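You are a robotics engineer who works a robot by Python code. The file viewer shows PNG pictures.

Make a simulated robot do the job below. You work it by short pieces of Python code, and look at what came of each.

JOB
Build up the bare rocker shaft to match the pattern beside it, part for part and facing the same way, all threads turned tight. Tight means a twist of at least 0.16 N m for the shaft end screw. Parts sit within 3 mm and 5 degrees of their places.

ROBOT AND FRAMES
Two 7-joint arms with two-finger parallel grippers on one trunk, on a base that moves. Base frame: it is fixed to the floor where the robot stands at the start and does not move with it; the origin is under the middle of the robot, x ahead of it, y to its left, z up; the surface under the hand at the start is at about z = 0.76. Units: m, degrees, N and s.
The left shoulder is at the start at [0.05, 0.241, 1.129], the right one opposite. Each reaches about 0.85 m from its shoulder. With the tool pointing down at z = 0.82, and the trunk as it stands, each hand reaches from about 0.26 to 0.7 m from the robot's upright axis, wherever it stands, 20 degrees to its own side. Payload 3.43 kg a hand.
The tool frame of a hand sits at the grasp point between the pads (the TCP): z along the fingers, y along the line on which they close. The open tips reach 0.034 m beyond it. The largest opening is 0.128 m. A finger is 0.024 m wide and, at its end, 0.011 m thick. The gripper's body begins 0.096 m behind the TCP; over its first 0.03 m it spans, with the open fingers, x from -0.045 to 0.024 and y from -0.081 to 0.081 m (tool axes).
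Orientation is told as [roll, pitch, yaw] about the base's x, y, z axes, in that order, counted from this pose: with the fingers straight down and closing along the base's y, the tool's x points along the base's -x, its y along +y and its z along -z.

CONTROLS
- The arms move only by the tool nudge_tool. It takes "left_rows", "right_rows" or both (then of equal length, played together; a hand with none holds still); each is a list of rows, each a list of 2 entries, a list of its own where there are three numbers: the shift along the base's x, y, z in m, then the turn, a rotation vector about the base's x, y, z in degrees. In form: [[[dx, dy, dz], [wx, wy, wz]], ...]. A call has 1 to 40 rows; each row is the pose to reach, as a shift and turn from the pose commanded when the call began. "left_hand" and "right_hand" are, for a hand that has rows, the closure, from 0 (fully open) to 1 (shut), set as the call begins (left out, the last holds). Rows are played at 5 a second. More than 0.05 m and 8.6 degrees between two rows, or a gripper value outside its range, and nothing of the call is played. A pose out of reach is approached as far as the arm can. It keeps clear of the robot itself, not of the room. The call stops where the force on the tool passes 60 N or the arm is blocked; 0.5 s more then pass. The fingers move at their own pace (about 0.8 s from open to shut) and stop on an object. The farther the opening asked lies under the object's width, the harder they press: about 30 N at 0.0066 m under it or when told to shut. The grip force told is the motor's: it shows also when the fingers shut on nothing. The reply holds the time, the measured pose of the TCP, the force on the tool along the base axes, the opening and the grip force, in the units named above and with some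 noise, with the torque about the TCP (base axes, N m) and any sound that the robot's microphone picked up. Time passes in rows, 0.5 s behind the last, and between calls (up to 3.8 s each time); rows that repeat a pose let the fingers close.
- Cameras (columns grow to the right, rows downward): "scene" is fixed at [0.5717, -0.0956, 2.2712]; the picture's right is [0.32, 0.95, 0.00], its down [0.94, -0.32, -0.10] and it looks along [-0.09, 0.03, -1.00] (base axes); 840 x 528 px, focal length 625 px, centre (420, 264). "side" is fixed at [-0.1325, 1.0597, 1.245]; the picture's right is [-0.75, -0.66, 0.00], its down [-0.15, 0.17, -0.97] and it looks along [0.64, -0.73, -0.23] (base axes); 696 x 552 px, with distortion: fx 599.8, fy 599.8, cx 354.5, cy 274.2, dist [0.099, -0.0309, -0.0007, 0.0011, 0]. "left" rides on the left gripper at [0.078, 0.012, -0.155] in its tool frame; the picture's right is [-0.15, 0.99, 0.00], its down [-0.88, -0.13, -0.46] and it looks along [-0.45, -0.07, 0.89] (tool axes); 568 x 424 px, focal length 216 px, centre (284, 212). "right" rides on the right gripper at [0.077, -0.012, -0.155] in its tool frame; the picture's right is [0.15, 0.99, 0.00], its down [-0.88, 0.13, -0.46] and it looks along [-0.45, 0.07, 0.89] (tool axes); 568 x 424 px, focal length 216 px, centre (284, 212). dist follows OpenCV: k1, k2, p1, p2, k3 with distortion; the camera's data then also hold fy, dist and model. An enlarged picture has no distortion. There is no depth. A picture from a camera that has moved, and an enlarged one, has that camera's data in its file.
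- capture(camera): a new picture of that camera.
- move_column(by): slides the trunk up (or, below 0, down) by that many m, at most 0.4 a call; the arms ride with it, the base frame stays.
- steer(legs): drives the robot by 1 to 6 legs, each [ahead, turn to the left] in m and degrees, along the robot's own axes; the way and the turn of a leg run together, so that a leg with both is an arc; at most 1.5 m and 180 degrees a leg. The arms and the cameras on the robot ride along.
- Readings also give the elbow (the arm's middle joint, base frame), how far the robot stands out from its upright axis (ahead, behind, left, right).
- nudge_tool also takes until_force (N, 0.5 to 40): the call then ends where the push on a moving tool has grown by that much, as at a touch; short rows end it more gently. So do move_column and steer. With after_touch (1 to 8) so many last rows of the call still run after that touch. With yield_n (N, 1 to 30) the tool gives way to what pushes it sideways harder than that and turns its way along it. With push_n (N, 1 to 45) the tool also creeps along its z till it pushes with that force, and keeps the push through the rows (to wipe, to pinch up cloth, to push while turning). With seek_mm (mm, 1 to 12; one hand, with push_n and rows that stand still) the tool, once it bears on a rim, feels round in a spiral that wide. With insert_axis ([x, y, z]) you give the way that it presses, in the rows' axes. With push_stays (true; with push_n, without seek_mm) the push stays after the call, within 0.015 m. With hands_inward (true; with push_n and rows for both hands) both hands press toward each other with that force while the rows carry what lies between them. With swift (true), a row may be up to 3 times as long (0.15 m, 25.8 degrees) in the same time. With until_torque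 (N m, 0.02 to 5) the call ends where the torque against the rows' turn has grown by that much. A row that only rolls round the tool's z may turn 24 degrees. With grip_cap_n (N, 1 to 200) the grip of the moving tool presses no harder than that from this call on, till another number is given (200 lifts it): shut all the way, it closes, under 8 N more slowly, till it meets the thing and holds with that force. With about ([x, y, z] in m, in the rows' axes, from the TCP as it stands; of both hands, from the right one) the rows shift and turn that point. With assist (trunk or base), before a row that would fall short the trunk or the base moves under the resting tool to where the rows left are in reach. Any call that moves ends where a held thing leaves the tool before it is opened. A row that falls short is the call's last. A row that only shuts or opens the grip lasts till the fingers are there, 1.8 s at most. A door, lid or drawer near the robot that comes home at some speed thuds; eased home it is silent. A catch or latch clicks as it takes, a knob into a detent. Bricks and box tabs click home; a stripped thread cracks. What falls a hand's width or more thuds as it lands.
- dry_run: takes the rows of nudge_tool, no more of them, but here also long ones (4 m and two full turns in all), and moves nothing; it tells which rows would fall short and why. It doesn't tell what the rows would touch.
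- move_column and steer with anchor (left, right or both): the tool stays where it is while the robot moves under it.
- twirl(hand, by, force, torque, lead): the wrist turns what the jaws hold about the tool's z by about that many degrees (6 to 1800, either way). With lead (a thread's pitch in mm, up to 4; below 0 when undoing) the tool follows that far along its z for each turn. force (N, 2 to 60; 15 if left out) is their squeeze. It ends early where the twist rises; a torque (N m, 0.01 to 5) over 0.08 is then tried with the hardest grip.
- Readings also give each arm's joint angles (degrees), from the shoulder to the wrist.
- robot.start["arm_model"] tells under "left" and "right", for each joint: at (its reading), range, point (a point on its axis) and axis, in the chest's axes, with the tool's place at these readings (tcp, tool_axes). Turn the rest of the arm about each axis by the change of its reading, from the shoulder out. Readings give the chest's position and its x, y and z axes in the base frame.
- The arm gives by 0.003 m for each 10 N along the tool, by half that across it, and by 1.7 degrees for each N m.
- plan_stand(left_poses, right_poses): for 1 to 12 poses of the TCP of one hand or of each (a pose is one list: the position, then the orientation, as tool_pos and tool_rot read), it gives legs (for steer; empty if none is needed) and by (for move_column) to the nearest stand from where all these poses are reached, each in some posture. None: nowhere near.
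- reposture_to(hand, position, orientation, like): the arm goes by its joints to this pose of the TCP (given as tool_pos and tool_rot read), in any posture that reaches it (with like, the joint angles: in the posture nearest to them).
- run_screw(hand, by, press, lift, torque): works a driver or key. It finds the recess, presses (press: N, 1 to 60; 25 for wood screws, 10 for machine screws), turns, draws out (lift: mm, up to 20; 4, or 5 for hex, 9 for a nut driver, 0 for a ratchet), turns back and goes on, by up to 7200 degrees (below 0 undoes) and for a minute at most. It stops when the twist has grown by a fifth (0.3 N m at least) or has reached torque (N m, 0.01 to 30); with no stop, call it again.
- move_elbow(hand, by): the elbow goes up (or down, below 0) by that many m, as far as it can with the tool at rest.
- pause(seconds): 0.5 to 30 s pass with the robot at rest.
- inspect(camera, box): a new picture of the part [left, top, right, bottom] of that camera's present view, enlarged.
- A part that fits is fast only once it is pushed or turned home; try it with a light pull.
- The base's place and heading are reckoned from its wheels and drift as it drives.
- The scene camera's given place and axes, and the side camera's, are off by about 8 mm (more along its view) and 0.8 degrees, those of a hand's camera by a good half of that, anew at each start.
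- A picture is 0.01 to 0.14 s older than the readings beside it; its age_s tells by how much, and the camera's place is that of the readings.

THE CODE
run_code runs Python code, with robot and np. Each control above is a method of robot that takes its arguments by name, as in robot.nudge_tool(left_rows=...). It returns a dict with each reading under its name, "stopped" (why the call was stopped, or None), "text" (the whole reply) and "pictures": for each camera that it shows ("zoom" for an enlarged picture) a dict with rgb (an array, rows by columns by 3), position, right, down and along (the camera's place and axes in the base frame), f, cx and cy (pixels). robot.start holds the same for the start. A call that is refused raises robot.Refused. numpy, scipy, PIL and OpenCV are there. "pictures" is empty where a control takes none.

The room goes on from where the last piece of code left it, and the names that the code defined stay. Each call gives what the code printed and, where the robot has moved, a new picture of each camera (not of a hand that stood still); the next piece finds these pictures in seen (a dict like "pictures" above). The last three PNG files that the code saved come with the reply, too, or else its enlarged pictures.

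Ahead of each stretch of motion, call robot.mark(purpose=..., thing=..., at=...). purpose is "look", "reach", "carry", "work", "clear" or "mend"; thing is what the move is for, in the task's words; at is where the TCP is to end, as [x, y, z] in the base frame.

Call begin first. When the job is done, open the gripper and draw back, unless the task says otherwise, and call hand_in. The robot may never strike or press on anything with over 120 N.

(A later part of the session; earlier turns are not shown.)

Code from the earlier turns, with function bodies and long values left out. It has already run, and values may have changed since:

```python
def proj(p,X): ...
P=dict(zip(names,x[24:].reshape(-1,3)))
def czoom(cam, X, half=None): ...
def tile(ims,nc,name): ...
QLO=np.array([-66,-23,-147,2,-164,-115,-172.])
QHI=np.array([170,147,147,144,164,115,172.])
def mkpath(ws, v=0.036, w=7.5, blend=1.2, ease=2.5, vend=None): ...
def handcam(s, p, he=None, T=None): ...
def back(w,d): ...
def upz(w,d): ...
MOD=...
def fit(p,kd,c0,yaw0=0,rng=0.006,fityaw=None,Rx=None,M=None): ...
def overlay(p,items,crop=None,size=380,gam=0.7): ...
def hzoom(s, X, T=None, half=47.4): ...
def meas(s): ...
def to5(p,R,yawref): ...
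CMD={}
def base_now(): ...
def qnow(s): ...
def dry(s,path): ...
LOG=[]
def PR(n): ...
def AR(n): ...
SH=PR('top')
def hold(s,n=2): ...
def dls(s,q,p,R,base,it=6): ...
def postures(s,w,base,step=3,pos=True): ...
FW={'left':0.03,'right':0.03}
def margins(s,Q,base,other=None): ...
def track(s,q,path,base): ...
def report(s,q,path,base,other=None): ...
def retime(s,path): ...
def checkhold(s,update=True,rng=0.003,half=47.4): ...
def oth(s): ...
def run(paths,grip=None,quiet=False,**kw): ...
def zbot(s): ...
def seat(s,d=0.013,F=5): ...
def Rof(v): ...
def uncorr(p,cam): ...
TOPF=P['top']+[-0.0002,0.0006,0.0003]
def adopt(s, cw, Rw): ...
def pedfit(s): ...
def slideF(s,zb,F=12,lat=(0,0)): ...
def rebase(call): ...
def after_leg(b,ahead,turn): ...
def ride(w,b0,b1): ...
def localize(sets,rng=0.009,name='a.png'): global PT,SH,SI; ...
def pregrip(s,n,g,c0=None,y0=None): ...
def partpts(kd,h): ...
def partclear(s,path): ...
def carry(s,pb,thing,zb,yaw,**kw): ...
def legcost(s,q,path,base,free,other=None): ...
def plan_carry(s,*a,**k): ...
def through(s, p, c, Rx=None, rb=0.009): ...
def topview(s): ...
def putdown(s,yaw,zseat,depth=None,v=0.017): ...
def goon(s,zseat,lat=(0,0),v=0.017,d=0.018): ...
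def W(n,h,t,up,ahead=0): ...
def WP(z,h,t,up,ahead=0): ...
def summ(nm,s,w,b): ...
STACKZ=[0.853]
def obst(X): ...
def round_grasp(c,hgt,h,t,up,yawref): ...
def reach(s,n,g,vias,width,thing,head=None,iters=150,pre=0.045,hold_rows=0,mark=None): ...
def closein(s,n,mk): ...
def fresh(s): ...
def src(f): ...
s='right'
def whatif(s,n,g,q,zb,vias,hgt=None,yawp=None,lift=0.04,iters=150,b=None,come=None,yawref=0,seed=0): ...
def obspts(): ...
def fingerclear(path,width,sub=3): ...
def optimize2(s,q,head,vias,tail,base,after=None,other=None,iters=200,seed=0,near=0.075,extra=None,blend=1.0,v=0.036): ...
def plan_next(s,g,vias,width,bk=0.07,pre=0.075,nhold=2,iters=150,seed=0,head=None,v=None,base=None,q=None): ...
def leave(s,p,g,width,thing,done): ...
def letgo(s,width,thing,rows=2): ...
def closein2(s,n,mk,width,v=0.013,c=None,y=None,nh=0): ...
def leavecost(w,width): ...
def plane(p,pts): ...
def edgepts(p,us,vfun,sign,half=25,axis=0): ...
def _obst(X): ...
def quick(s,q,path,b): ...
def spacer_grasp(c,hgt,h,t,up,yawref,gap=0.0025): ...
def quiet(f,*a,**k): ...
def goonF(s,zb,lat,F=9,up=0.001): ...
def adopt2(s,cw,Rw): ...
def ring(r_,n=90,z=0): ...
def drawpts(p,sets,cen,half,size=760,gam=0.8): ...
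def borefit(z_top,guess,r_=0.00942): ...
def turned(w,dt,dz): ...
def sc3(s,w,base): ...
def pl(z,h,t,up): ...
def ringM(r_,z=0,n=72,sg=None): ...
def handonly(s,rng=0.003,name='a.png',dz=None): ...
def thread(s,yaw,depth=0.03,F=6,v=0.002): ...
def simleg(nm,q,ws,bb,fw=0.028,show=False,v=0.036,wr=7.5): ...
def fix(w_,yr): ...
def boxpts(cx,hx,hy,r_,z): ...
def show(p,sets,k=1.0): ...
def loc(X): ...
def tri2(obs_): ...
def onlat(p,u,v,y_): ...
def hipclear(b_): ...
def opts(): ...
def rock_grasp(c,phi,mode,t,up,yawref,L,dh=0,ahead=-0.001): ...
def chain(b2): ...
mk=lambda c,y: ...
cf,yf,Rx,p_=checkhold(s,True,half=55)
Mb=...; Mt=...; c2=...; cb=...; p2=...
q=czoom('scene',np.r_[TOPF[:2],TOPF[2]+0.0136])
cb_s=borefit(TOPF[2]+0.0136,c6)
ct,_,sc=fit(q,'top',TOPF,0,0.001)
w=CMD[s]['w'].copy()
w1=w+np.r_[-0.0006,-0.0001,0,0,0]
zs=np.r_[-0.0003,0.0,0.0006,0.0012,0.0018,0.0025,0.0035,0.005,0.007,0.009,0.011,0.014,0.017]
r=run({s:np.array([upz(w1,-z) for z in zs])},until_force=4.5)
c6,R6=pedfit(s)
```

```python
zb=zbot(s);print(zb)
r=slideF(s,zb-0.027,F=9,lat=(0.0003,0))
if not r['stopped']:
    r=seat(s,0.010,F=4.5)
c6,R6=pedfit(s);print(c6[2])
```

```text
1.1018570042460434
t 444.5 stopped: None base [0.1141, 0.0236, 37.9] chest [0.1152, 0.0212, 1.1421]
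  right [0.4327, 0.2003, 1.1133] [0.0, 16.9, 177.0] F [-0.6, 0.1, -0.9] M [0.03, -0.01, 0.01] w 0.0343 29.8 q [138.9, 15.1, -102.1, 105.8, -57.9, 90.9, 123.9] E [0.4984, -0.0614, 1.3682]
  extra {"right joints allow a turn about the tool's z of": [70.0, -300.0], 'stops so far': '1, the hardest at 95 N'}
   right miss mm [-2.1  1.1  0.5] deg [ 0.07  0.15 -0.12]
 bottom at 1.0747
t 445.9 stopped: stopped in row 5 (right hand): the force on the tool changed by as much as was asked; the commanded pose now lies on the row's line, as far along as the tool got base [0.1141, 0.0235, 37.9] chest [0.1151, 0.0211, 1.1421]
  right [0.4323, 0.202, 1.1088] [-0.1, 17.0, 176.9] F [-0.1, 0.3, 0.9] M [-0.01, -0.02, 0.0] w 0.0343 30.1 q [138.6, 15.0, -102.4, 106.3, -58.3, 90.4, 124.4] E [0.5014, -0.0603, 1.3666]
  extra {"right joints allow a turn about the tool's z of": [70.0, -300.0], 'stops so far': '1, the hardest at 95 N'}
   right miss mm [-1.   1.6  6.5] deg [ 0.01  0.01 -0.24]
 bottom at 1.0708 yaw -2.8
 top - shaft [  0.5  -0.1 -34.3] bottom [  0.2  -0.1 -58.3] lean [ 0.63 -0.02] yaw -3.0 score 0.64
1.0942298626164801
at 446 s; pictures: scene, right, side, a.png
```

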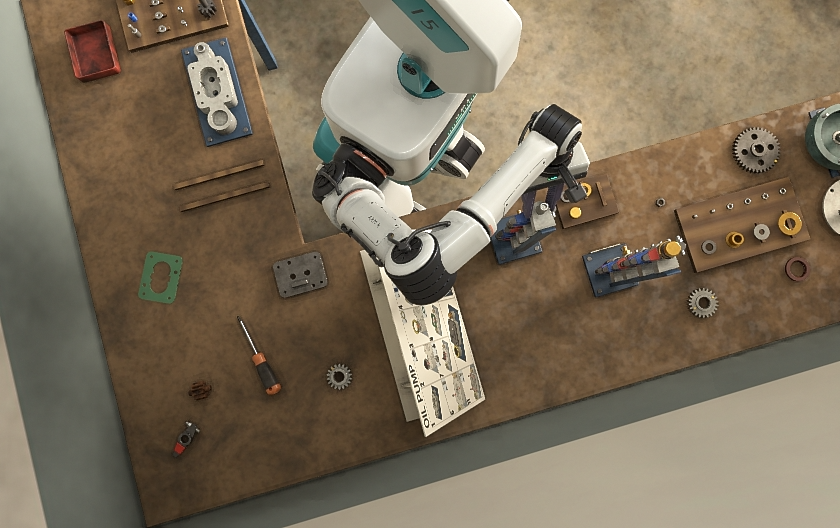

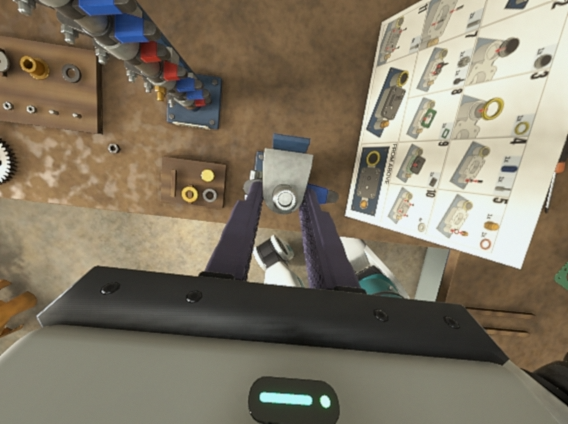

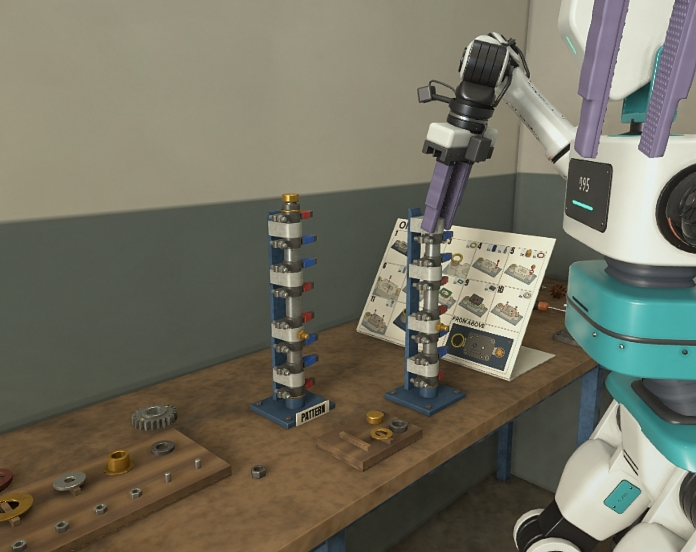

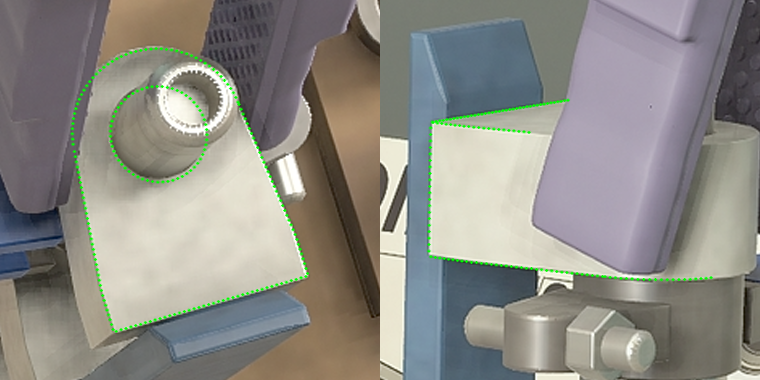

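```python
STACKZ[0]=1.095
w=CMD[s]['w'].copy();b=base_now();print(w,b,PR('R3'),AR('R3'))
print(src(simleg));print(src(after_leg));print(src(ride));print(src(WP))
print(QLO,QHI)
for (i,L) in enumerate(LOG[-200:]):
    if L[0]=='right' and L[2][-1][1]<-0.4: print(i,np.round(L[3],3),L[2][-1].round(3),L[4])
```

```text
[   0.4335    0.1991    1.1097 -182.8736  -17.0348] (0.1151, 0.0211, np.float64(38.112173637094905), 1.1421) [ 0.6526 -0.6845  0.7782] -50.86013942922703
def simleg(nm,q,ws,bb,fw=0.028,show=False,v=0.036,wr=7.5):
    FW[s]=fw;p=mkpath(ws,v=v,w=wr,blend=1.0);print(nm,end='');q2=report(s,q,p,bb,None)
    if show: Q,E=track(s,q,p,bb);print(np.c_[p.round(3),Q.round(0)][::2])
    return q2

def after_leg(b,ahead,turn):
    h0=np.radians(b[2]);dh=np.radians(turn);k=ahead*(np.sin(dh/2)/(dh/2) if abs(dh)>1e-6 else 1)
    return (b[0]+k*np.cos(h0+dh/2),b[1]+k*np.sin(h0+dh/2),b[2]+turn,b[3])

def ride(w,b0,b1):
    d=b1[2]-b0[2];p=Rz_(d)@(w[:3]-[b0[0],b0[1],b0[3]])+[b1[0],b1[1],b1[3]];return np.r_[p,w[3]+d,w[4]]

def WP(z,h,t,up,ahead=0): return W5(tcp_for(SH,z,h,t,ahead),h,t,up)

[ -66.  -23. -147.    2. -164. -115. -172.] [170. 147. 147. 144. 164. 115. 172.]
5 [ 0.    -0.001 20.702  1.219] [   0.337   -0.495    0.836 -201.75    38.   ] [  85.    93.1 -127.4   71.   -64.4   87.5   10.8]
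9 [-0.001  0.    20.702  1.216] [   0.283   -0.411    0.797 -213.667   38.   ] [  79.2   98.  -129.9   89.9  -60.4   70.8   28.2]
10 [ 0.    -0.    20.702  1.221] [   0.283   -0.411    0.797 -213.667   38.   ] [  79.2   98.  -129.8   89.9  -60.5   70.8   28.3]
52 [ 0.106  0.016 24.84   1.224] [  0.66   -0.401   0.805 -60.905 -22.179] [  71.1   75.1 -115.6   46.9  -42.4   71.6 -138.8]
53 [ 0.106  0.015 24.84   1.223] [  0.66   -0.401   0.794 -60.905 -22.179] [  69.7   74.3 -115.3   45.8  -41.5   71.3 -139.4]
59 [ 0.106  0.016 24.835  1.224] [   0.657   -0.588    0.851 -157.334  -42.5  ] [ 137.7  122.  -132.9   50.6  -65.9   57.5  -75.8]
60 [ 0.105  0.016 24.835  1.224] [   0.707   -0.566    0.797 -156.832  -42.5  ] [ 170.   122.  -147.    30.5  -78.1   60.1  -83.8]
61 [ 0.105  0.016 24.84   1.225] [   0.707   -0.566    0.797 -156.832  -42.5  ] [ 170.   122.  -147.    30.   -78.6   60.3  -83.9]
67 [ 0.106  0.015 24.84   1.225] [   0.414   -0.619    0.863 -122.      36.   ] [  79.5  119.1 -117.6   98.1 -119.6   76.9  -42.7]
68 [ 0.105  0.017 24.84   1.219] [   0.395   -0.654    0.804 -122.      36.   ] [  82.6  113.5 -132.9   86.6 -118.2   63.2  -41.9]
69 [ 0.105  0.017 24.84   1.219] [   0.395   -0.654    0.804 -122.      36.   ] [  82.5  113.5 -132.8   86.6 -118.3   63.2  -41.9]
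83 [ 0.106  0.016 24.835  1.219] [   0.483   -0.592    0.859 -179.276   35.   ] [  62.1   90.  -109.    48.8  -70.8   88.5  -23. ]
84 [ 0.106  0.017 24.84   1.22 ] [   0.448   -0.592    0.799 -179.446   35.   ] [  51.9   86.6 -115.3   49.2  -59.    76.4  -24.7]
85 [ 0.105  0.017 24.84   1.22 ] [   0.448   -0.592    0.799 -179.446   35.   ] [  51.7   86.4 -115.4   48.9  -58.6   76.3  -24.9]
at 446 s; pictures: none, as the robot has not moved
```

```python
q0=qnow(s);FW[s]=0.028
def tryR(bb,t,dh,show=False):
    g=rock_grasp(PR('R3'),AR('R3'),0,t,0,-60,0.056,dh=dh,ahead=-0.002)
    w1=upz(w,0.09)
    pa=mkpath([w1,np.array([0.53,0.07,1.21,-155,-10]),np.array([0.58,-0.25,1.15,-110,6]),np.array([0.60,-0.52,1.0,-78,t-3]),back(g,0.10),g])
    q1=track(s,q0,np.array([w,upz(w,0.03),upz(w,0.06),w1]),bb)[0][-1]
    a=quick(s,q1,pa,bb)
    top=fix(WP(1.142,-92.7+dh,t,0),-100);bot=fix(WP(1.095,-92.7+dh,t,0),-100)
    pb_=mkpath([g,back(g,0.07),np.array([0.59,-0.50,1.02,-78,t]),np.array([0.55,-0.2,1.17,-95,t]),np.array([0.47,0.12,1.22,-100,t]),upz(top,0.02),top,bot])
    Q,E=track(s,a[0],pb_,bb);D=margins(s,Q,bb,None);jm=np.minimum(Q-QLO,QHI-Q).min(0);Dm={k:round(float(v.min()),3) for k,v in D.items() if v.min()<0.04 and k not in('f_table','f_shaft','f_post')}
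    print(np.round(bb,3),t,dh,'in: err %.4f jm %.0f %s %.3f'%a[1:5],'q',a[0].round(0),'| out err %.4f'%E.max(),jm.round(0),Dm,Q[-1].round(0))
for bb in ((0.115,0.021,38.1,1.142),(0.115,0.021,38.1,1.219),after_leg((0.115,0.021,38.1,1.219),-0.01,-13),after_leg((0.115,0.021,38.1,1.142),-0.01,-13),after_leg((0.115,0.021,38.1,1.19),-0.01,-25)):
    for t,dh in ((15,-12),(22,-12),(28,-12)): tryR(bb,t,dh)
```

```text
[ 0.115  0.021 38.1    1.142] 15 -12 in: err 0.1968 jm 0 h_wall -0.023 q [ 159.  119.  -89.   35. -163.   81. -168.] | out err 0.0913 [ 0.  0. 45. 25.  0.  0.  5.] {} [-66. 147. 102. 100. -55. 115.  40.]
[ 0.115  0.021 38.1    1.142] 22 -12 in: err 0.1989 jm 0 h_wall -0.024 q [ 132.  126. -105.   51. -132.   71. -149.] | out err 0.1057 [ 0.  0. 43. 23. 31.  0. 23.] {} [-66. 147.  98.  99. -52. 115.  40.]
[ 0.115  0.021 38.1    1.142] 28 -12 in: err 0.2012 jm 0 h_wall -0.026 q [ 124.  130. -110.   60. -130.   64. -139.] | out err 0.1215 [ 3.  0. 39. 20. 34.  0. 33.] {} [-63. 147.  91.  96. -48. 115.  36.]
[ 0.115  0.021 38.1    1.219] 15 -12 in: err 0.1837 jm -2 h_wall 0.017 q [ 156.  111. -143.    8. -107.   58. -169.] | out err 0.3251 [ 9.  0.  0.  0. 57.  0.  0.] {'f_pattern': -0.014, 'a_wall': -0.091, 'h_wall': -0.101, 'f_wall': -0.051, 'a_self': 0.021} [ 102.  -23. -147.    2.  -26.  115.  -12.]
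[ 0.115  0.021 38.1    1.219] 22 -12 in: err 0.1854 jm 0 h_wall 0.029 q [ 129.  120. -133.   38. -108.   52. -147.] | out err 0.0914 [ 0.  0. 16. 14. 49.  0. 27.] {} [-66. 147.  86. 105. -55. 101.  38.]
[ 0.115  0.021 38.1    1.219] 28 -12 in: err 0.1879 jm 0 f_shaft 0.032 q [ 121.  123. -134.   49. -114.   45. -134.] | out err 0.1141 [ 0.  0. 15. 12. 43.  0. 40.] {} [-66. 147.  85. 104. -53. 103.  37.]
[ 0.107  0.016 25.1    1.219] 15 -12 in: err 0.0652 jm 0 f_shaft 0.032 q [  55.   74. -140.   19.  -13.   47. -163.] | out err 0.1722 [ 0.  0.  0. 23. 54.  0. 11.] {} [-57. 147.  83. 102. -56.  92.  30.]
[ 0.107  0.016 25.1    1.219] 22 -12 in: err 0.0692 jm 0 f_shaft 0.032 q [  79.   83. -147.   41.  -46.   32. -143.] | out err 0.1736 [ 0.  0.  0. 22. 49.  0. 33.] {} [-66. 147.  88. 108. -58.  94.  28.]
[ 0.107  0.016 25.1    1.219] 28 -12 in: err 0.0737 jm 0 f_shaft 0.032 q [  86.   87. -147.   51.  -76.   27. -120.] | out err 0.1893 [ 0.  0.  1. 21. 42.  0. 55.] {} [-66. 147.  87. 108. -56.  96.  28.]
[ 0.107  0.016 25.1    1.142] 15 -12 in: err 0.0817 jm 0 f_shaft 0.032 q [ 113.   92. -147.   39.  -72.   56. -145.] | out err 0.1655 [ 3.  0.  5. 32. 49.  0. 28.] {} [-63. 147.  99. 101. -57. 102.  33.]
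[ 0.107  0.016 25.1    1.142] 22 -12 in: err 0.0848 jm 0 f_shaft 0.032 q [ 127.  104. -139.   53. -106.   60. -132.] | out err 0.1895 [ 0.  0. 12. 30. 42.  0. 40.] {} [-66. 147. 101. 101. -54. 115.  29.]
[ 0.107  0.016 25.1    1.142] 28 -12 in: err 0.0885 jm 0 f_shaft 0.032 q [ 125.  108. -134.   62. -118.   58. -124.] | out err 0.2037 [ 0.  0. 15. 27. 36.  0. 48.] {} [-66. 147.  98. 100. -53. 115.  28.]
[ 0.106  0.017 13.1    1.19 ] 15 -12 in: err 0.0005 jm 0 f_shaft 0.032 q [  67.   62. -116.   15.  -54.   56. -154.] | out err 0.0005 [36.  3. 22. 19. 58.  0. 22.] {'a_self': 0.011} [ 125.  -20. -104.   55.  -47.  105.    8.]
[ 0.106  0.017 13.1    1.19 ] 22 -12 in: err 0.0004 jm 0 f_shaft 0.032 q [  81.   72. -128.   40.  -72.   43. -133.] | out err 0.0114 [33.  0. 16. 33. 50.  0. 41.] {'a_self': 0.0} [118. -23. -97.  48. -55. 115.   9.]
[ 0.106  0.017 13.1    1.19 ] 28 -12 in: err 0.0004 jm 0 f_shaft 0.032 q [  87.   74. -135.   51.  -87.   37. -116.] | out err 0.0321 [26.  0. 11. 32. 43.  0. 57.] {'a_self': 0.0} [ 120.  -23. -103.   49.  -50.  115.    8.]
at 446 s; pictures: none, as the robot has not moved
```

```python
LL=LOG[-200:]
for i in (58,59,66,67,70,71,82,83,86,87):
    L=LL[i]
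    if L[0]!='right' or len(L[2])<12: continue
    Q,E=track(s,L[1],L[2],L[3]);print(i,'q0',L[1],'q1',L[4],'sim',Q[-1].round(0),'err %.4f'%E.max())
    k=np.r_[np.arange(0,len(Q),4),len(Q)-1];print(np.c_[L[2][k].round(3),Q[k].round(0)])
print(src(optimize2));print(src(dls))
```

```text
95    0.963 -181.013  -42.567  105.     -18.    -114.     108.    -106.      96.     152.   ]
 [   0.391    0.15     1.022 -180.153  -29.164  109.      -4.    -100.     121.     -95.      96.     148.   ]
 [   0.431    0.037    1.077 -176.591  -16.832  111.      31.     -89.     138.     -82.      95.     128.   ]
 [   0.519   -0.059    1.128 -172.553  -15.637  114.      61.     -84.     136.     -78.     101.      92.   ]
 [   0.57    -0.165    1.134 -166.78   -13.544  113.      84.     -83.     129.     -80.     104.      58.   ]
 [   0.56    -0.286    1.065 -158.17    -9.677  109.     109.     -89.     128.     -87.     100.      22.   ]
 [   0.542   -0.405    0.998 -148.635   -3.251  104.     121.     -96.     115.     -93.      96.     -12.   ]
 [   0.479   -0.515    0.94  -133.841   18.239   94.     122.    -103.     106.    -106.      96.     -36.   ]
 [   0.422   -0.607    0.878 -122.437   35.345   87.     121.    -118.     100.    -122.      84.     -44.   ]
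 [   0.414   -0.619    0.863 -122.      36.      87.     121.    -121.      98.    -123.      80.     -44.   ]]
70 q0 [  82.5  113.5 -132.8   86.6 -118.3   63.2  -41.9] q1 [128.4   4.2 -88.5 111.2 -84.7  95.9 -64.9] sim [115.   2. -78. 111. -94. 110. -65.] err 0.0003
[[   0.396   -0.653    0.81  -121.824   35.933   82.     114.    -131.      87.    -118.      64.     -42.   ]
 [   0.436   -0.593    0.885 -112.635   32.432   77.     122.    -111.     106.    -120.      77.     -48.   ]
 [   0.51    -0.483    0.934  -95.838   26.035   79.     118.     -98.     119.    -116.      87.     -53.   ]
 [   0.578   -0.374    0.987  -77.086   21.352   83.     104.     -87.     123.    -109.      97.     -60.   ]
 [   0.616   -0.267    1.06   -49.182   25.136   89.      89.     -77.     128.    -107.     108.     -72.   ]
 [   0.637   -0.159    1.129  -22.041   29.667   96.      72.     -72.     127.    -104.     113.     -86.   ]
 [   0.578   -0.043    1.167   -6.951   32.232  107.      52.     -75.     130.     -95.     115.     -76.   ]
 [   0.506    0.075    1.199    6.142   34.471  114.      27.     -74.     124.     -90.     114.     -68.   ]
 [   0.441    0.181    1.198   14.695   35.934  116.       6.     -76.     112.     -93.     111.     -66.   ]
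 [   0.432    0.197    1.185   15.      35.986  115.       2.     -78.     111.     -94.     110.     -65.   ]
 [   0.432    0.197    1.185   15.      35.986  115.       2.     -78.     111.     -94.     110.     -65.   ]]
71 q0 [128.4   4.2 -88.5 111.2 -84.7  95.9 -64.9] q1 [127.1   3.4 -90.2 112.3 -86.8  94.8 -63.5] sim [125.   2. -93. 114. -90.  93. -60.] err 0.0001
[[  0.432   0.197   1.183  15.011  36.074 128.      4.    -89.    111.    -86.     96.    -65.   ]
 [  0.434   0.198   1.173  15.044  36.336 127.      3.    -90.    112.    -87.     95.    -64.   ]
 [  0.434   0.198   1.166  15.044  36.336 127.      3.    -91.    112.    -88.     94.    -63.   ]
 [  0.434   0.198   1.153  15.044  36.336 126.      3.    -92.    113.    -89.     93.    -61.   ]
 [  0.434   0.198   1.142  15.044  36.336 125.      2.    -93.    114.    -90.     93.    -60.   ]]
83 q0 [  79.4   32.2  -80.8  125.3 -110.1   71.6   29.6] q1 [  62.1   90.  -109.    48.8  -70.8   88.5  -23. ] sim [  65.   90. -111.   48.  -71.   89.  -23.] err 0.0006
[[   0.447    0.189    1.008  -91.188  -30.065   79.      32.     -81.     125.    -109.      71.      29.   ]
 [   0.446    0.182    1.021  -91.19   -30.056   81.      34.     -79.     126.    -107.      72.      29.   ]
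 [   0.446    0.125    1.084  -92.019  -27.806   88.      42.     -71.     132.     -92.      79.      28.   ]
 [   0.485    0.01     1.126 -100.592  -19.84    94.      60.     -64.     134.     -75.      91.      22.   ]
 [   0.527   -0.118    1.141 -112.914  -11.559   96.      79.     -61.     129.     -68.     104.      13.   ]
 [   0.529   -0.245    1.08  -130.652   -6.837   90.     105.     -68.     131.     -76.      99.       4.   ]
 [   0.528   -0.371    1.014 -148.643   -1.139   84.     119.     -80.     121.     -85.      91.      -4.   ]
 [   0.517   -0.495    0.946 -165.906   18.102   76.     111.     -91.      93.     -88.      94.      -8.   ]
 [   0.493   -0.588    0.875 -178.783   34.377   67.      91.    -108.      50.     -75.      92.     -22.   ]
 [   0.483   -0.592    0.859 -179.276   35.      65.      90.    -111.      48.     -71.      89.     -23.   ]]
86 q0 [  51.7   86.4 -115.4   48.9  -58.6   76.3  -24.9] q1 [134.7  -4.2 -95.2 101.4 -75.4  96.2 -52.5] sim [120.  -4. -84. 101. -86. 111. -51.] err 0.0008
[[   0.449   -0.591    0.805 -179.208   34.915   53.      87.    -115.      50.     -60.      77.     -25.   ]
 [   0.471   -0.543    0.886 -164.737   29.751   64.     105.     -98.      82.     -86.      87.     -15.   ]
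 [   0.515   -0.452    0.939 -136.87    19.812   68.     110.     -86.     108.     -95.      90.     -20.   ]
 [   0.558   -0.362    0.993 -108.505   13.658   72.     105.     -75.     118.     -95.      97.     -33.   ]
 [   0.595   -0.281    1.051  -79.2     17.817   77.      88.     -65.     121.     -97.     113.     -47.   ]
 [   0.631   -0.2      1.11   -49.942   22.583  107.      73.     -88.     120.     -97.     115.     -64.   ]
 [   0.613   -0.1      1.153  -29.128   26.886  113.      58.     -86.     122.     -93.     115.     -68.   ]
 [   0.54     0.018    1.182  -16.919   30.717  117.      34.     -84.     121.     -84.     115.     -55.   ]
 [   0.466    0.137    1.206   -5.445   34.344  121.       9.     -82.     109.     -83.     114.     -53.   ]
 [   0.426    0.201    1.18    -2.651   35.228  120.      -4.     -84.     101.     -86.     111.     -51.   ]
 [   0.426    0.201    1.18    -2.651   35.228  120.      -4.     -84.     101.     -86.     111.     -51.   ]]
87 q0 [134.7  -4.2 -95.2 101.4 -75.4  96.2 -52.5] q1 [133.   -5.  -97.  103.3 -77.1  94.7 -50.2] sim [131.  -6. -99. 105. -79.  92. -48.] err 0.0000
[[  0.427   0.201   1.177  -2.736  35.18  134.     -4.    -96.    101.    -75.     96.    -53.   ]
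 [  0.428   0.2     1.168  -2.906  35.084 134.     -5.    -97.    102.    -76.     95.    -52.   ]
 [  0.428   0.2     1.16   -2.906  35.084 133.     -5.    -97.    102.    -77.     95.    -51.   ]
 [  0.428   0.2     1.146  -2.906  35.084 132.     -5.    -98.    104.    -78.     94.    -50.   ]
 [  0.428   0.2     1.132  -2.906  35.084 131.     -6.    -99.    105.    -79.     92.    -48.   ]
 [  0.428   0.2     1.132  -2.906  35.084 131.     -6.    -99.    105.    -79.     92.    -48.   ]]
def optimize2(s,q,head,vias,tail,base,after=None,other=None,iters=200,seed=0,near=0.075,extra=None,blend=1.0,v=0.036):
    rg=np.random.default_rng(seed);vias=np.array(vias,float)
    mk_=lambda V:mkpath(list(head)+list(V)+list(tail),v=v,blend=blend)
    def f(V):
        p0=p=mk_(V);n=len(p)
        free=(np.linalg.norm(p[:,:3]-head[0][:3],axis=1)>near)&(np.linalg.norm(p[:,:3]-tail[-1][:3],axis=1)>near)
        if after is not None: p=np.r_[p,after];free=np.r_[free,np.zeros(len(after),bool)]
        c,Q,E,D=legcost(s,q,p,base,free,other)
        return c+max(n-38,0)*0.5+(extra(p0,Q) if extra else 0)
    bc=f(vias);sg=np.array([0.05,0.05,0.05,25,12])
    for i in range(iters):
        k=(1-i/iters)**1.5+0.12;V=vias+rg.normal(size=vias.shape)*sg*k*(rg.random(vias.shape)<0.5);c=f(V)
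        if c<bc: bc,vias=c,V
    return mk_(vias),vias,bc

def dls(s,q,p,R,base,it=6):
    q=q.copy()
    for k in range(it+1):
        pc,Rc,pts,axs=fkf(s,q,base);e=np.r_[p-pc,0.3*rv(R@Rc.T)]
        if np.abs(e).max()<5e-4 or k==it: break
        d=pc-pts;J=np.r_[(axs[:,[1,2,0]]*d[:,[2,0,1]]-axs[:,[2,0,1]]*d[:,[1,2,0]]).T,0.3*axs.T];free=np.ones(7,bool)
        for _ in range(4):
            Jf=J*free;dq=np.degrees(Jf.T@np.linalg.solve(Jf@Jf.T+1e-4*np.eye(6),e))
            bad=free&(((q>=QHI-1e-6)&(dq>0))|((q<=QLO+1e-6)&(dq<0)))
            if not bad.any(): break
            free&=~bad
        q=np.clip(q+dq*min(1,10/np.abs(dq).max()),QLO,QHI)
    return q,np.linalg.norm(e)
at 446 s; pictures: none, as the robot has not moved
```

```python
import time
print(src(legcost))
def tripR(bb,t,dh,iters=120,seed=0):
    FW[s]=0.028
    g=rock_grasp(PR('R3'),AR('R3'),0,t,0,-60,0.056,dh=dh,ahead=-0.002)
    w1=upz(w,0.09);q1=track(s,q0,np.array([w,upz(w,0.03),upz(w,0.06),w1]),b)[0][-1]
    ws=ride(w1,b,bb);aft=mkpath([back(g,0.075),g])
    p,V,c=optimize2(s,q1,[ws],[(0.57,-0.12,1.14,-160,-12),(0.57,-0.40,1.0,-110,5)],[back(g,0.115),back(g,0.075)],bb,after=aft,iters=iters,seed=seed)
    print(np.round(bb,3),t,dh,'in cost %.1f'%c,V.round(3).tolist());q=report(s,q1,np.r_[p,aft],bb)
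    top=fix(WP(1.142,-92.7+dh,t,0),-100);bot=fix(WP(1.095,-92.7+dh,t,0),-100);sl=mkpath([top,bot])
    p,V,c=optimize2(s,q,[g,back(g,0.05)],[(0.58,-0.42,0.98,-80,t-5),(0.58,-0.12,1.14,-85,t-8)],[upz(top,0.035)+np.r_[0.03,-0.04,0,0,0],upz(top,0.02),top],bb,after=sl,iters=iters,seed=seed)
    print('   out cost %.1f'%c,V.round(3).tolist());q=report(s,q,np.r_[p,sl],bb)
t0=time.time()
for bb in (after_leg((0.115,0.021,38.1,1.219),-0.01,-13),after_leg((0.115,0.021,38.1,1.219),-0.01,-25)):
    tripR(bb,22,-12);print(time.time()-t0)
```

```text
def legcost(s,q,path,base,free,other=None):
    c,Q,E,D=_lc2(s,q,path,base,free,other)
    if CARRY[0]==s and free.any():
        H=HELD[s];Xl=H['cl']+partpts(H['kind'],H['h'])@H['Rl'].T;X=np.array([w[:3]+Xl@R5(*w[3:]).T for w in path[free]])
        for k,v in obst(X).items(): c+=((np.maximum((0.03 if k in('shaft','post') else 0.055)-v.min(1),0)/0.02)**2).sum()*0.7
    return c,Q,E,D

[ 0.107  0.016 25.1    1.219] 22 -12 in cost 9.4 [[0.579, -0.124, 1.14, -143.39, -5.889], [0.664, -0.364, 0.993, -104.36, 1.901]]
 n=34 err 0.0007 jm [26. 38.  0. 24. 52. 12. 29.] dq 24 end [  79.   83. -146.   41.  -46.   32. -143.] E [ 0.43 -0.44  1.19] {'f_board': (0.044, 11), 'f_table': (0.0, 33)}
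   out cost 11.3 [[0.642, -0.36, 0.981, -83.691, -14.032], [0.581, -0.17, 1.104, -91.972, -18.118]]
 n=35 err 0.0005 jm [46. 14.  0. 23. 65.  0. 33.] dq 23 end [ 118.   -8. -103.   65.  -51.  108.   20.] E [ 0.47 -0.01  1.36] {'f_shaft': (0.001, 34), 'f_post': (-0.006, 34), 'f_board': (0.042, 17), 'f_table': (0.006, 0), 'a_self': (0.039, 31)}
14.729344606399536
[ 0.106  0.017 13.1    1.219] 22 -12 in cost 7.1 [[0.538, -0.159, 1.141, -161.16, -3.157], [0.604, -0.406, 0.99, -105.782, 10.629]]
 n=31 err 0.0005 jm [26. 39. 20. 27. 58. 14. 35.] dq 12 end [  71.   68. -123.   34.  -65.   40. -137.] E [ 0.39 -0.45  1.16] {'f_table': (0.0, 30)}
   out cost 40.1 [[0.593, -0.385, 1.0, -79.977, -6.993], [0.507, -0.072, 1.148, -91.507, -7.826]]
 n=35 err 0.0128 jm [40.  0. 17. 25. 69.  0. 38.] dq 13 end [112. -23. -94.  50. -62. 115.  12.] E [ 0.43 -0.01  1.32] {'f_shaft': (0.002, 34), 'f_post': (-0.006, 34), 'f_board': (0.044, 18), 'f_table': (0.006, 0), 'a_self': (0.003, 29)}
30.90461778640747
at 446 s; pictures: none, as the robot has not moved
```

```python
for i,L in enumerate(LOG):
    if L[0]=='left' and len(L[2])>7: print(i,len(L[2]),np.round(L[3],3),L[2][-1].round(3),L[4])
print({n:PR(n).round(4) for n in ('W1','W2','col','scr','top','ptop')})
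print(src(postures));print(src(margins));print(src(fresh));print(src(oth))
q=czoom('scene',P['col']+[0.02,0.02,0]);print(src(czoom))
a=robot.inspect(camera='scene',box=[545,170,625,235])['pictures']['zoom']['rgb'];b_=robot.inspect(camera='side',box=[310,390,430,480])['pictures']['zoom']['rgb']
from PIL import Image
Image.fromarray(a).save('a.png');Image.fromarray(b_).save('b.png')
```

```text
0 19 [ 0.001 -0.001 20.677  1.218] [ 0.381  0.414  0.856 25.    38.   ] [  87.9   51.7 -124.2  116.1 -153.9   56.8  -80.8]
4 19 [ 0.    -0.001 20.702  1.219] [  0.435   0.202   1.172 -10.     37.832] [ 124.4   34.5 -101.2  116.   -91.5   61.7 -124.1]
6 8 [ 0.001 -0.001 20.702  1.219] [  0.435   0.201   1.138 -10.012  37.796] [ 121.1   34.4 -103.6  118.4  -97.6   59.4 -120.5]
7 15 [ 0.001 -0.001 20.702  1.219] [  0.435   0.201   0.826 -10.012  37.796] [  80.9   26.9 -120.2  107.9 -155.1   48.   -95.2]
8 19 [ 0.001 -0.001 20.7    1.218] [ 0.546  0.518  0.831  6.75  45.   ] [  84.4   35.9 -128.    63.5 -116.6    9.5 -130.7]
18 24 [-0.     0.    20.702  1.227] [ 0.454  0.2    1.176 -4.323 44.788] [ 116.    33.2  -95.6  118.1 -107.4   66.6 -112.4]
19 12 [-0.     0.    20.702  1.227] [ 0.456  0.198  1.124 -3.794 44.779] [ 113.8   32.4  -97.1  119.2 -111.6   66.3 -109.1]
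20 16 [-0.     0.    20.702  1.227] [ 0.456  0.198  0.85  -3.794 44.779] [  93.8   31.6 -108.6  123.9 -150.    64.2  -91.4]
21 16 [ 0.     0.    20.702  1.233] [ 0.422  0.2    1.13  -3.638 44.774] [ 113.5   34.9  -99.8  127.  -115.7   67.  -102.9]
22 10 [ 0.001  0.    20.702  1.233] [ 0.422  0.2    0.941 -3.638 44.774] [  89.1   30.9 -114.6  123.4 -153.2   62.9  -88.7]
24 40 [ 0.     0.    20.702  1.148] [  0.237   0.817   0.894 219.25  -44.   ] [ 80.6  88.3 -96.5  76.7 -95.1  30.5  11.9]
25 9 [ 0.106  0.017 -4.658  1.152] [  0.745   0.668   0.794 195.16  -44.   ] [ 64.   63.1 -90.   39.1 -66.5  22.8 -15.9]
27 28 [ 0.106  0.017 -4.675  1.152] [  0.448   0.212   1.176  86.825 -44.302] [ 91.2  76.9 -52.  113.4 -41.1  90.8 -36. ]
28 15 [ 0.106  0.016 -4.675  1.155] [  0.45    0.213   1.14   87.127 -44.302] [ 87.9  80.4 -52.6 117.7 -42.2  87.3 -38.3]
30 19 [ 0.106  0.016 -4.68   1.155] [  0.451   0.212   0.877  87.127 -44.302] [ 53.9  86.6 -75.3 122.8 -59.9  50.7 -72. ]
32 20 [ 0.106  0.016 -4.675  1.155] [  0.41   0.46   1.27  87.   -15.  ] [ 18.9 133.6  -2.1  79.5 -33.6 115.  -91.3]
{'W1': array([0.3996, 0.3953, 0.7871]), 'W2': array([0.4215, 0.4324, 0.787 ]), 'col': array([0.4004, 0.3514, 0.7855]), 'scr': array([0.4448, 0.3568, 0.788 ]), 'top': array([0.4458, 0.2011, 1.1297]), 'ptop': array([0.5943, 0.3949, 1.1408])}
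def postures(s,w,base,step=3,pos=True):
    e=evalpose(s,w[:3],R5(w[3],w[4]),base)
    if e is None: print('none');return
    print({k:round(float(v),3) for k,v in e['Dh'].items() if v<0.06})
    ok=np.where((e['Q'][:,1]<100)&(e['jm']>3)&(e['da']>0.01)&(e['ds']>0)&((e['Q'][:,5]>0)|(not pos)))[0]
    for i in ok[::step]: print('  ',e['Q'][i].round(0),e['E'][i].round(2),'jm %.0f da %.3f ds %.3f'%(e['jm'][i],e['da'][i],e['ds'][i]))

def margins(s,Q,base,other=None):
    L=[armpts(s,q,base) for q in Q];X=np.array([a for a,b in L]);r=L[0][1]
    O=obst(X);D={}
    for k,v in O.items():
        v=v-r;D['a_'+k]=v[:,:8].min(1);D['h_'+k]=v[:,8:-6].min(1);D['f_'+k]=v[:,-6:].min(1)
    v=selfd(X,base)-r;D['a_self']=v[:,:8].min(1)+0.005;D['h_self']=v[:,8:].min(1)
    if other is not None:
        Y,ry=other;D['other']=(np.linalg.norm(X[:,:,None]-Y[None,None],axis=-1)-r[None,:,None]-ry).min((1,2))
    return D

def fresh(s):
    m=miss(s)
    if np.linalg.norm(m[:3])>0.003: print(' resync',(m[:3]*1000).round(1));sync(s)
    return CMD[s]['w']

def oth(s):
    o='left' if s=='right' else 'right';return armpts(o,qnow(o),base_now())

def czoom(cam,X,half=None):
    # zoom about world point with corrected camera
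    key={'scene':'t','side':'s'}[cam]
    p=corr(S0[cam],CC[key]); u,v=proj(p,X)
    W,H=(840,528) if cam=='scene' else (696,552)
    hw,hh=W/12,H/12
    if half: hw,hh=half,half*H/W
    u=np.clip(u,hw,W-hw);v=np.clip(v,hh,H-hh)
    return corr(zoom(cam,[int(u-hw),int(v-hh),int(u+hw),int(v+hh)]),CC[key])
at 446 s; pictures: a.png, b.png
```

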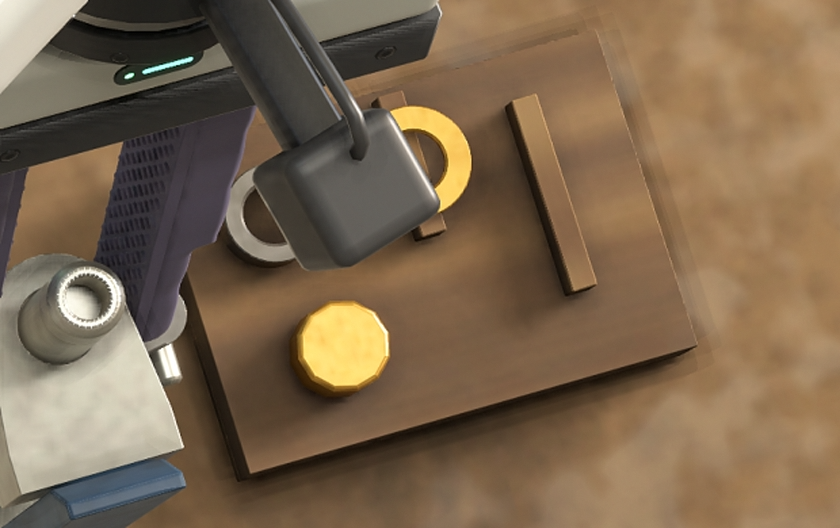

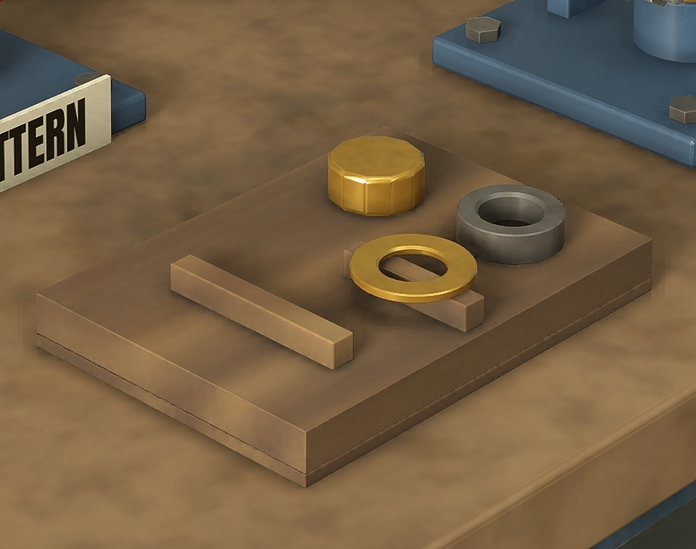

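```python
bR=after_leg((0.115,0.021,38.1,1.219),-0.01,-13)
def leftsim(bb,yt=40,ys=87,show=False):
    L='left';FW[L]=0.028;wl=to5(*meas(L),130);ws=ride(wl,b,bb);ql=qnow(L)
    gW=np.r_[PR('W1')[:2],0.815,yt,0]
    p,V,c=optimize2(L,ql,[ws],[(0.30,0.50,1.12,85,-8)],[upz(gW,0.14),upz(gW,0.07)],bb,after=mkpath([upz(gW,0.07),gW]),iters=60)
    print('in cost %.1f'%c,V.round(3).tolist());q=report(L,ql,np.r_[p,mkpath([upz(gW,0.07),gW])],bb)
    top=np.r_[SH[:2],1.175,ys,0];bot=np.r_[SH[:2],1.144,ys,0]
    pp=mkpath([gW,upz(gW,0.06),np.array([0.41,0.33,1.15,ys-10,0]),upz(top,0.03)+[-0.01,0.04,0,0,0],upz(top,0.015),top,bot]);q2=report(L,q,pp,bb)
    gC=np.r_[PR('col')[:2],0.812,yt,0]
    pp=mkpath([bot,upz(bot,0.05),np.array([0.41,0.33,1.15,ys-10,0]),upz(gC,0.08),gC]);q3=report(L,q2,pp,bb)
    gS_=np.r_[PR('scr')[:2],0.812,yt,0];report(L,q3,mkpath([gC,upz(gC,0.05),upz(gS_,0.05),gS_]),bb)
for bb in (bR,after_leg((0.115,0.021,38.1,1.219),-0.01,-18)):
    print(np.round(bb,3));leftsim(bb)
```

```text
[ 0.107  0.016 25.1    1.219]
in cost 34.0 [[0.248, 0.489, 1.127, 76.317, -2.367]]
 n=22 err 0.0372 jm [  0.   0. 112.  24.  81.   1.  61.] dq 9 end [ -66.  147.   27.  110.  -83.   35. -103.] E [0.21 0.51 1.31] {'f_table': (0.04, 21)}
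 n=18 err 0.0783 jm [ 0.  0. 55. 32. 82. 19. 69.] dq 17 end [-66. 147.  92. 109. -67.  90. -35.] E [0.21 0.5  1.33] {'f_shaft': (0.017, 16), 'f_post': (0.011, 16), 'f_table': (0.043, 0)}
 n=18 err 0.0778 jm [ 0.  0. 55. 29. 76. 15. 77.] dq 8 end [-66. 147.  30. 115. -88.  36. -95.] E [0.21 0.51 1.31] {'f_shaft': (0.028, 0), 'h_post': (0.043, 13), 'f_post': (0.02, 0)}
 n=7 err 0.0743 jm [  0.   0. 111.  30.  76.  73.  70.] dq 3 end [ -66.  147.   32.  110.  -83.   37. -102.] E [0.21 0.51 1.31] {}
[ 0.106  0.016 20.1    1.219]
in cost 14.5 [[0.249, 0.493, 1.123, 76.317, -0.9]]
 n=22 err 0.0146 jm [  0.   0. 120.  19.  80.   1.  66.] dq 11 end [-66. 147.  23. 110. -84.  33. -99.] E [0.25 0.5  1.31] {'f_table': (0.026, 21)}
 n=18 err 0.0479 jm [ 0.  0. 65. 27. 81. 21. 72.] dq 15 end [-56. 147.  82. 109. -61.  86. -36.] E [0.23 0.48 1.37] {'f_shaft': (0.01, 17), 'f_post': (0.012, 17), 'f_table': (0.029, 0)}
 n=18 err 0.0470 jm [ 0.  0. 65. 25. 74. 21. 82.] dq 9 end [-66. 147.  26. 115. -90.  35. -89.] E [0.25 0.5  1.31] {'f_shaft': (0.01, 0), 'h_post': (0.043, 14), 'f_post': (0.013, 0), 'f_table': (0.034, 17)}
 n=7 err 0.0496 jm [  0.   0. 115.  29.  74.  74.  74.] dq 3 end [-66. 147.  29. 110. -83.  36. -98.] E [0.25 0.5  1.31] {'f_table': (0.037, 0)}
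at 446 s; pictures: none, as the robot has not moved
```

```python
L='left'
for nm,ww in (('tray y40',np.r_[PR('W1')[:2],0.815,40,0]),('tray y90',np.r_[PR('W1')[:2],0.815,90,0]),('shaft 87',np.r_[SH[:2],1.15,87,0]),('shaft 87 hi',np.r_[SH[:2],1.20,87,0]),('shaft 40',np.r_[SH[:2],1.165,40,0])):
    print(nm);postures(L,ww,bR,step=3)
L32=LOG[32];Q,E=track(L,L32[1],L32[2],L32[3]);print(np.c_[L32[2].round(3),Q.round(0)][::2])
```

```text
tray y40
{}
   [  21.   22.  -24.  103. -150.  112. -136.] [0.11 0.41 0.95] jm 3 da 0.103 ds 0.102
   [  28.   32.  -37.  103. -137.  105. -126.] [0.11 0.45 0.99] jm 10 da 0.103 ds 0.130
   [  38.   40.  -52.  103. -127.   96. -118.] [0.12 0.49 1.03] jm 19 da 0.103 ds 0.152
   [  52.   46.  -71.  103. -118.   86. -112.] [0.13 0.52 1.08] jm 29 da 0.103 ds 0.167
   [  68.   47.  -93.  103. -109.   75. -107.] [0.15 0.54 1.13] jm 40 da 0.103 ds 0.174
   [  84.   44. -114.  103. -101.   64. -103.] [0.17 0.54 1.19] jm 33 da 0.103 ds 0.173
   [  97.   38. -132.  103.  -93.   52. -102.] [0.2  0.53 1.24] jm 15 da 0.103 ds 0.163
tray y90
{'post': 0.049}
   [  21.   22.  -24.  103. -150.  112.  -86.] [0.11 0.41 0.95] jm 3 da 0.103 ds 0.102
   [  28.   32.  -37.  103. -137.  105.  -76.] [0.11 0.45 0.99] jm 10 da 0.103 ds 0.130
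   [  38.   40.  -52.  103. -127.   96.  -68.] [0.12 0.49 1.03] jm 19 da 0.103 ds 0.152
   [  52.   46.  -71.  103. -118.   86.  -62.] [0.13 0.52 1.08] jm 29 da 0.103 ds 0.167
   [  68.   47.  -93.  103. -109.   75.  -57.] [0.15 0.54 1.13] jm 40 da 0.103 ds 0.174
   [  84.   44. -114.  103. -101.   64.  -53.] [0.17 0.54 1.19] jm 33 da 0.103 ds 0.173
   [  97.   38. -132.  103.  -93.   52.  -52.] [0.2  0.53 1.24] jm 15 da 0.103 ds 0.163
shaft 87
{}
   [ 99.  14. -69.  97. -78. 111. -31.] [0.3  0.44 1.27] jm 4 da 0.178 ds 0.115
   [110.  17. -82.  97. -69. 100. -35.] [0.28 0.44 1.32] jm 15 da 0.193 ds 0.116
   [121.  17. -96.  97. -60.  90. -40.] [0.25 0.43 1.37] jm 25 da 0.201 ds 0.111
   [ 133.   15. -109.   97.  -50.   81.  -46.] [0.23 0.41 1.42] jm 34 da 0.201 ds 0.103
   [ 143.   10. -122.   97.  -38.   73.  -55.] [0.21 0.37 1.46] jm 25 da 0.201 ds 0.092
   [ 152.    3. -133.   97.  -25.   67.  -65.] [0.19 0.33 1.49] jm 14 da 0.201 ds 0.079
   [ 159.   -5. -143.   97.  -10.   64.  -77.] [0.18 0.27 1.5 ] jm 4 da 0.201 ds 0.063
shaft 87 hi
{}
   [111.  15. -75.  91. -68. 109. -35.] [0.28 0.43 1.33] jm 6 da 0.228 ds 0.110
   [122.  16. -89.  91. -59.  99. -40.] [0.25 0.43 1.38] jm 16 da 0.243 ds 0.108
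   [ 133.   15. -102.   91.  -49.   90.  -47.] [0.23 0.41 1.42] jm 25 da 0.251 ds 0.104
   [ 143.   12. -115.   91.  -38.   83.  -54.] [0.2  0.38 1.46] jm 27 da 0.251 ds 0.096
   [ 152.    6. -127.   91.  -26.   77.  -64.] [0.18 0.34 1.49] jm 18 da 0.251 ds 0.086
   [ 160.   -1. -138.   91.  -13.   73.  -74.] [0.17 0.29 1.5 ] jm 9 da 0.251 ds 0.073
shaft 40
{}
   [104.  15. -73.  96. -74. 109. -80.] [0.29 0.44 1.3 ] jm 6 da 0.196 ds 0.115
   [115.  17. -86.  96. -65.  99. -84.] [0.27 0.44 1.35] jm 16 da 0.210 ds 0.113
   [ 126.   17. -100.   96.  -55.   89.  -89.] [0.24 0.42 1.4 ] jm 26 da 0.216 ds 0.108
   [ 137.   14. -113.   96.  -45.   80.  -97.] [0.22 0.4  1.44] jm 33 da 0.216 ds 0.100
   [ 147.    8. -125.   96.  -33.   73. -106.] [0.2  0.36 1.47] jm 22 da 0.216 ds 0.089
   [ 155.    1. -136.   96.  -19.   68. -117.] [0.18 0.31 1.5 ] jm 11 da 0.216 ds 0.075
[[  0.45    0.212   0.87   87.127 -44.302  53.     86.    -76.    122.    -60.     50.    -73.   ]
 [  0.45    0.212   0.87   87.127 -44.302  53.     86.    -76.    122.    -60.     50.    -73.   ]
 [  0.449   0.232   0.891  87.19  -44.142  55.     90.    -74.    122.    -56.     54.    -75.   ]
 [  0.439   0.278   0.938  87.778 -42.661  58.     99.    -70.    122.    -49.     63.    -79.   ]
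 [  0.412   0.324   0.983  89.105 -39.316  62.    110.    -66.    123.    -45.     72.    -80.   ]
 [  0.383   0.368   1.029  90.467 -35.467  65.    118.    -61.    121.    -42.     83.    -81.   ]
 [  0.372   0.402   1.082  90.754 -30.924  65.    120.    -50.    116.    -40.     95.    -78.   ]
 [  0.382   0.424   1.146  89.64  -25.498  59.    112.    -31.    106.    -42.    109.    -71.   ]
 [  0.397   0.443   1.212  88.232 -19.887  32.    117.     -3.     93.    -40.    115.    -76.   ]
 [  0.409   0.458   1.264  87.139 -15.55   19.    132.     -2.     80.    -34.    115.    -90.   ]]
at 446 s; pictures: none, as the robot has not moved
```

```python
s='right';w=CMD[s]['w'].copy();b=base_now();FW[s]=0.029
mid=np.array([0.56,0.045,1.10,-160,-10.])
p=mkpath([w,back(w,0.03),np.r_[0.424,0.197,1.18,-182,-16],np.r_[0.47,0.125,1.185,-172,-13],mid],v=[0.013,0.022,0.03,0.034],blend=1.0)
p=np.r_[hold(s,3),retime(s,p)]
q=report(s,qnow(s),p,b);print((fingerclear(p,0.046,2)*1000).round(0).T);print(np.round(p,3));print(dry(s,p))
b1=(b[0],b[1],b[2],1.219);bR=after_leg(b1,-0.01,-13)
for k in np.linspace(0,1,4): bb=after_leg(b1,-0.01*k,-13*k);print('  ride',hipclear(bb),{kk:round(float(v.min()),3) for kk,v in margins(s,q[None],bb).items() if v.min()<0.08})
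ws=ride(mid,b,bR);print(ws)
for t in (18,22):
    g=rock_grasp(PR('R3'),AR('R3'),0,t,0,-60,0.056,dh=-12,ahead=-0.002);aft=mkpath([back(g,0.075),g])
    pp,V,c=optimize2(s,q,[ws],[(0.60,-0.20,1.10,-143,-4),(0.65,-0.40,0.98,-100,5)],[back(g,0.115),back(g,0.075)],bR,after=aft,iters=100)
    print(t,'in cost %.1f'%c,V.round(3).tolist());q2=report(s,q,np.r_[pp,aft],bR)
```

```text
n=17 err 0.0006 jm [27. 38. 45. 23. 97. 14. 48.] dq 6 end [ 134.   59. -101.  121.  -67.  100.   80.] E [ 0.56 -0.26  1.26] {'f_shaft': (0.0, 6), 'f_post': (-0.024, 0)}
[[ 11.  11.  11.  11.  11.  11.  11.  11.  11.  11.  11.  11.  10.   8.   7.   5.   7.   8.  10.  17.  28.  39.  52.  64.  76.  85.  97. 101. 103. 105. 109. 110. 111.]
 [ 27.  27.  27.  27.  27.  28.  28.  29.  30.  32.  33.  34.  36.  38.  41.  42.  44.  42.  42.  39.  39.  39.  43.  48.  57.  68.  80.  87.  97. 104. 110. 110. 110.]]
[[   0.434    0.199    1.11  -182.874  -17.035]
 [   0.434    0.199    1.11  -182.874  -17.035]
 [   0.434    0.199    1.11  -182.874  -17.035]
 [   0.433    0.199    1.112 -182.872  -17.032]
 [   0.431    0.199    1.12  -182.86   -17.019]
 [   0.428    0.199    1.133 -182.785  -16.936]
 [   0.426    0.198    1.149 -182.48   -16.665]
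 [   0.428    0.193    1.166 -181.583  -16.139]
 [   0.435    0.179    1.177 -179.617  -15.364]
 [   0.449    0.159    1.181 -176.676  -14.42 ]
 [   0.465    0.136    1.179 -173.437  -13.466]
 [   0.484    0.114    1.169 -170.373  -12.621]
 [   0.504    0.095    1.153 -167.529  -11.886]
 [   0.524    0.077    1.134 -164.772  -11.193]
 [   0.544    0.059    1.115 -162.172  -10.543]
 [   0.556    0.049    1.104 -160.537  -10.134]
 [   0.56     0.045    1.1   -160.     -10.   ]]
every row is in reach
  ride 0.025687789908263398 {}
  ride 0.037808552308158355 {}
  ride 0.05100880320956436 {}
  ride 0.06086232002155553 {}
[   0.5455   -0.0609    1.1769 -173.      -10.    ]
18 in cost 8.7 [[0.605, -0.199, 1.097, -143.0, -7.389], [0.63, -0.432, 0.98, -99.053, 2.075]]
 n=27 err 0.0007 jm [37. 39.  0. 21. 55. 12. 16.] dq 34 end [  68.   79. -144.   32.  -27.   39. -156.] E [ 0.44 -0.43  1.18] {'f_table': (-0.0, 26)}
22 in cost 8.0 [[0.606, -0.199, 1.097, -143.0, -7.908], [0.648, -0.423, 0.967, -98.175, 1.643]]
 n=27 err 0.0007 jm [37. 38.  0. 21. 51. 14. 29.] dq 26 end [  79.   83. -146.   41.  -46.   32. -143.] E [ 0.43 -0.44  1.19] {'f_board': (0.044, 5), 'f_table': (0.0, 26)}
at 446 s; pictures: scene, side
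```

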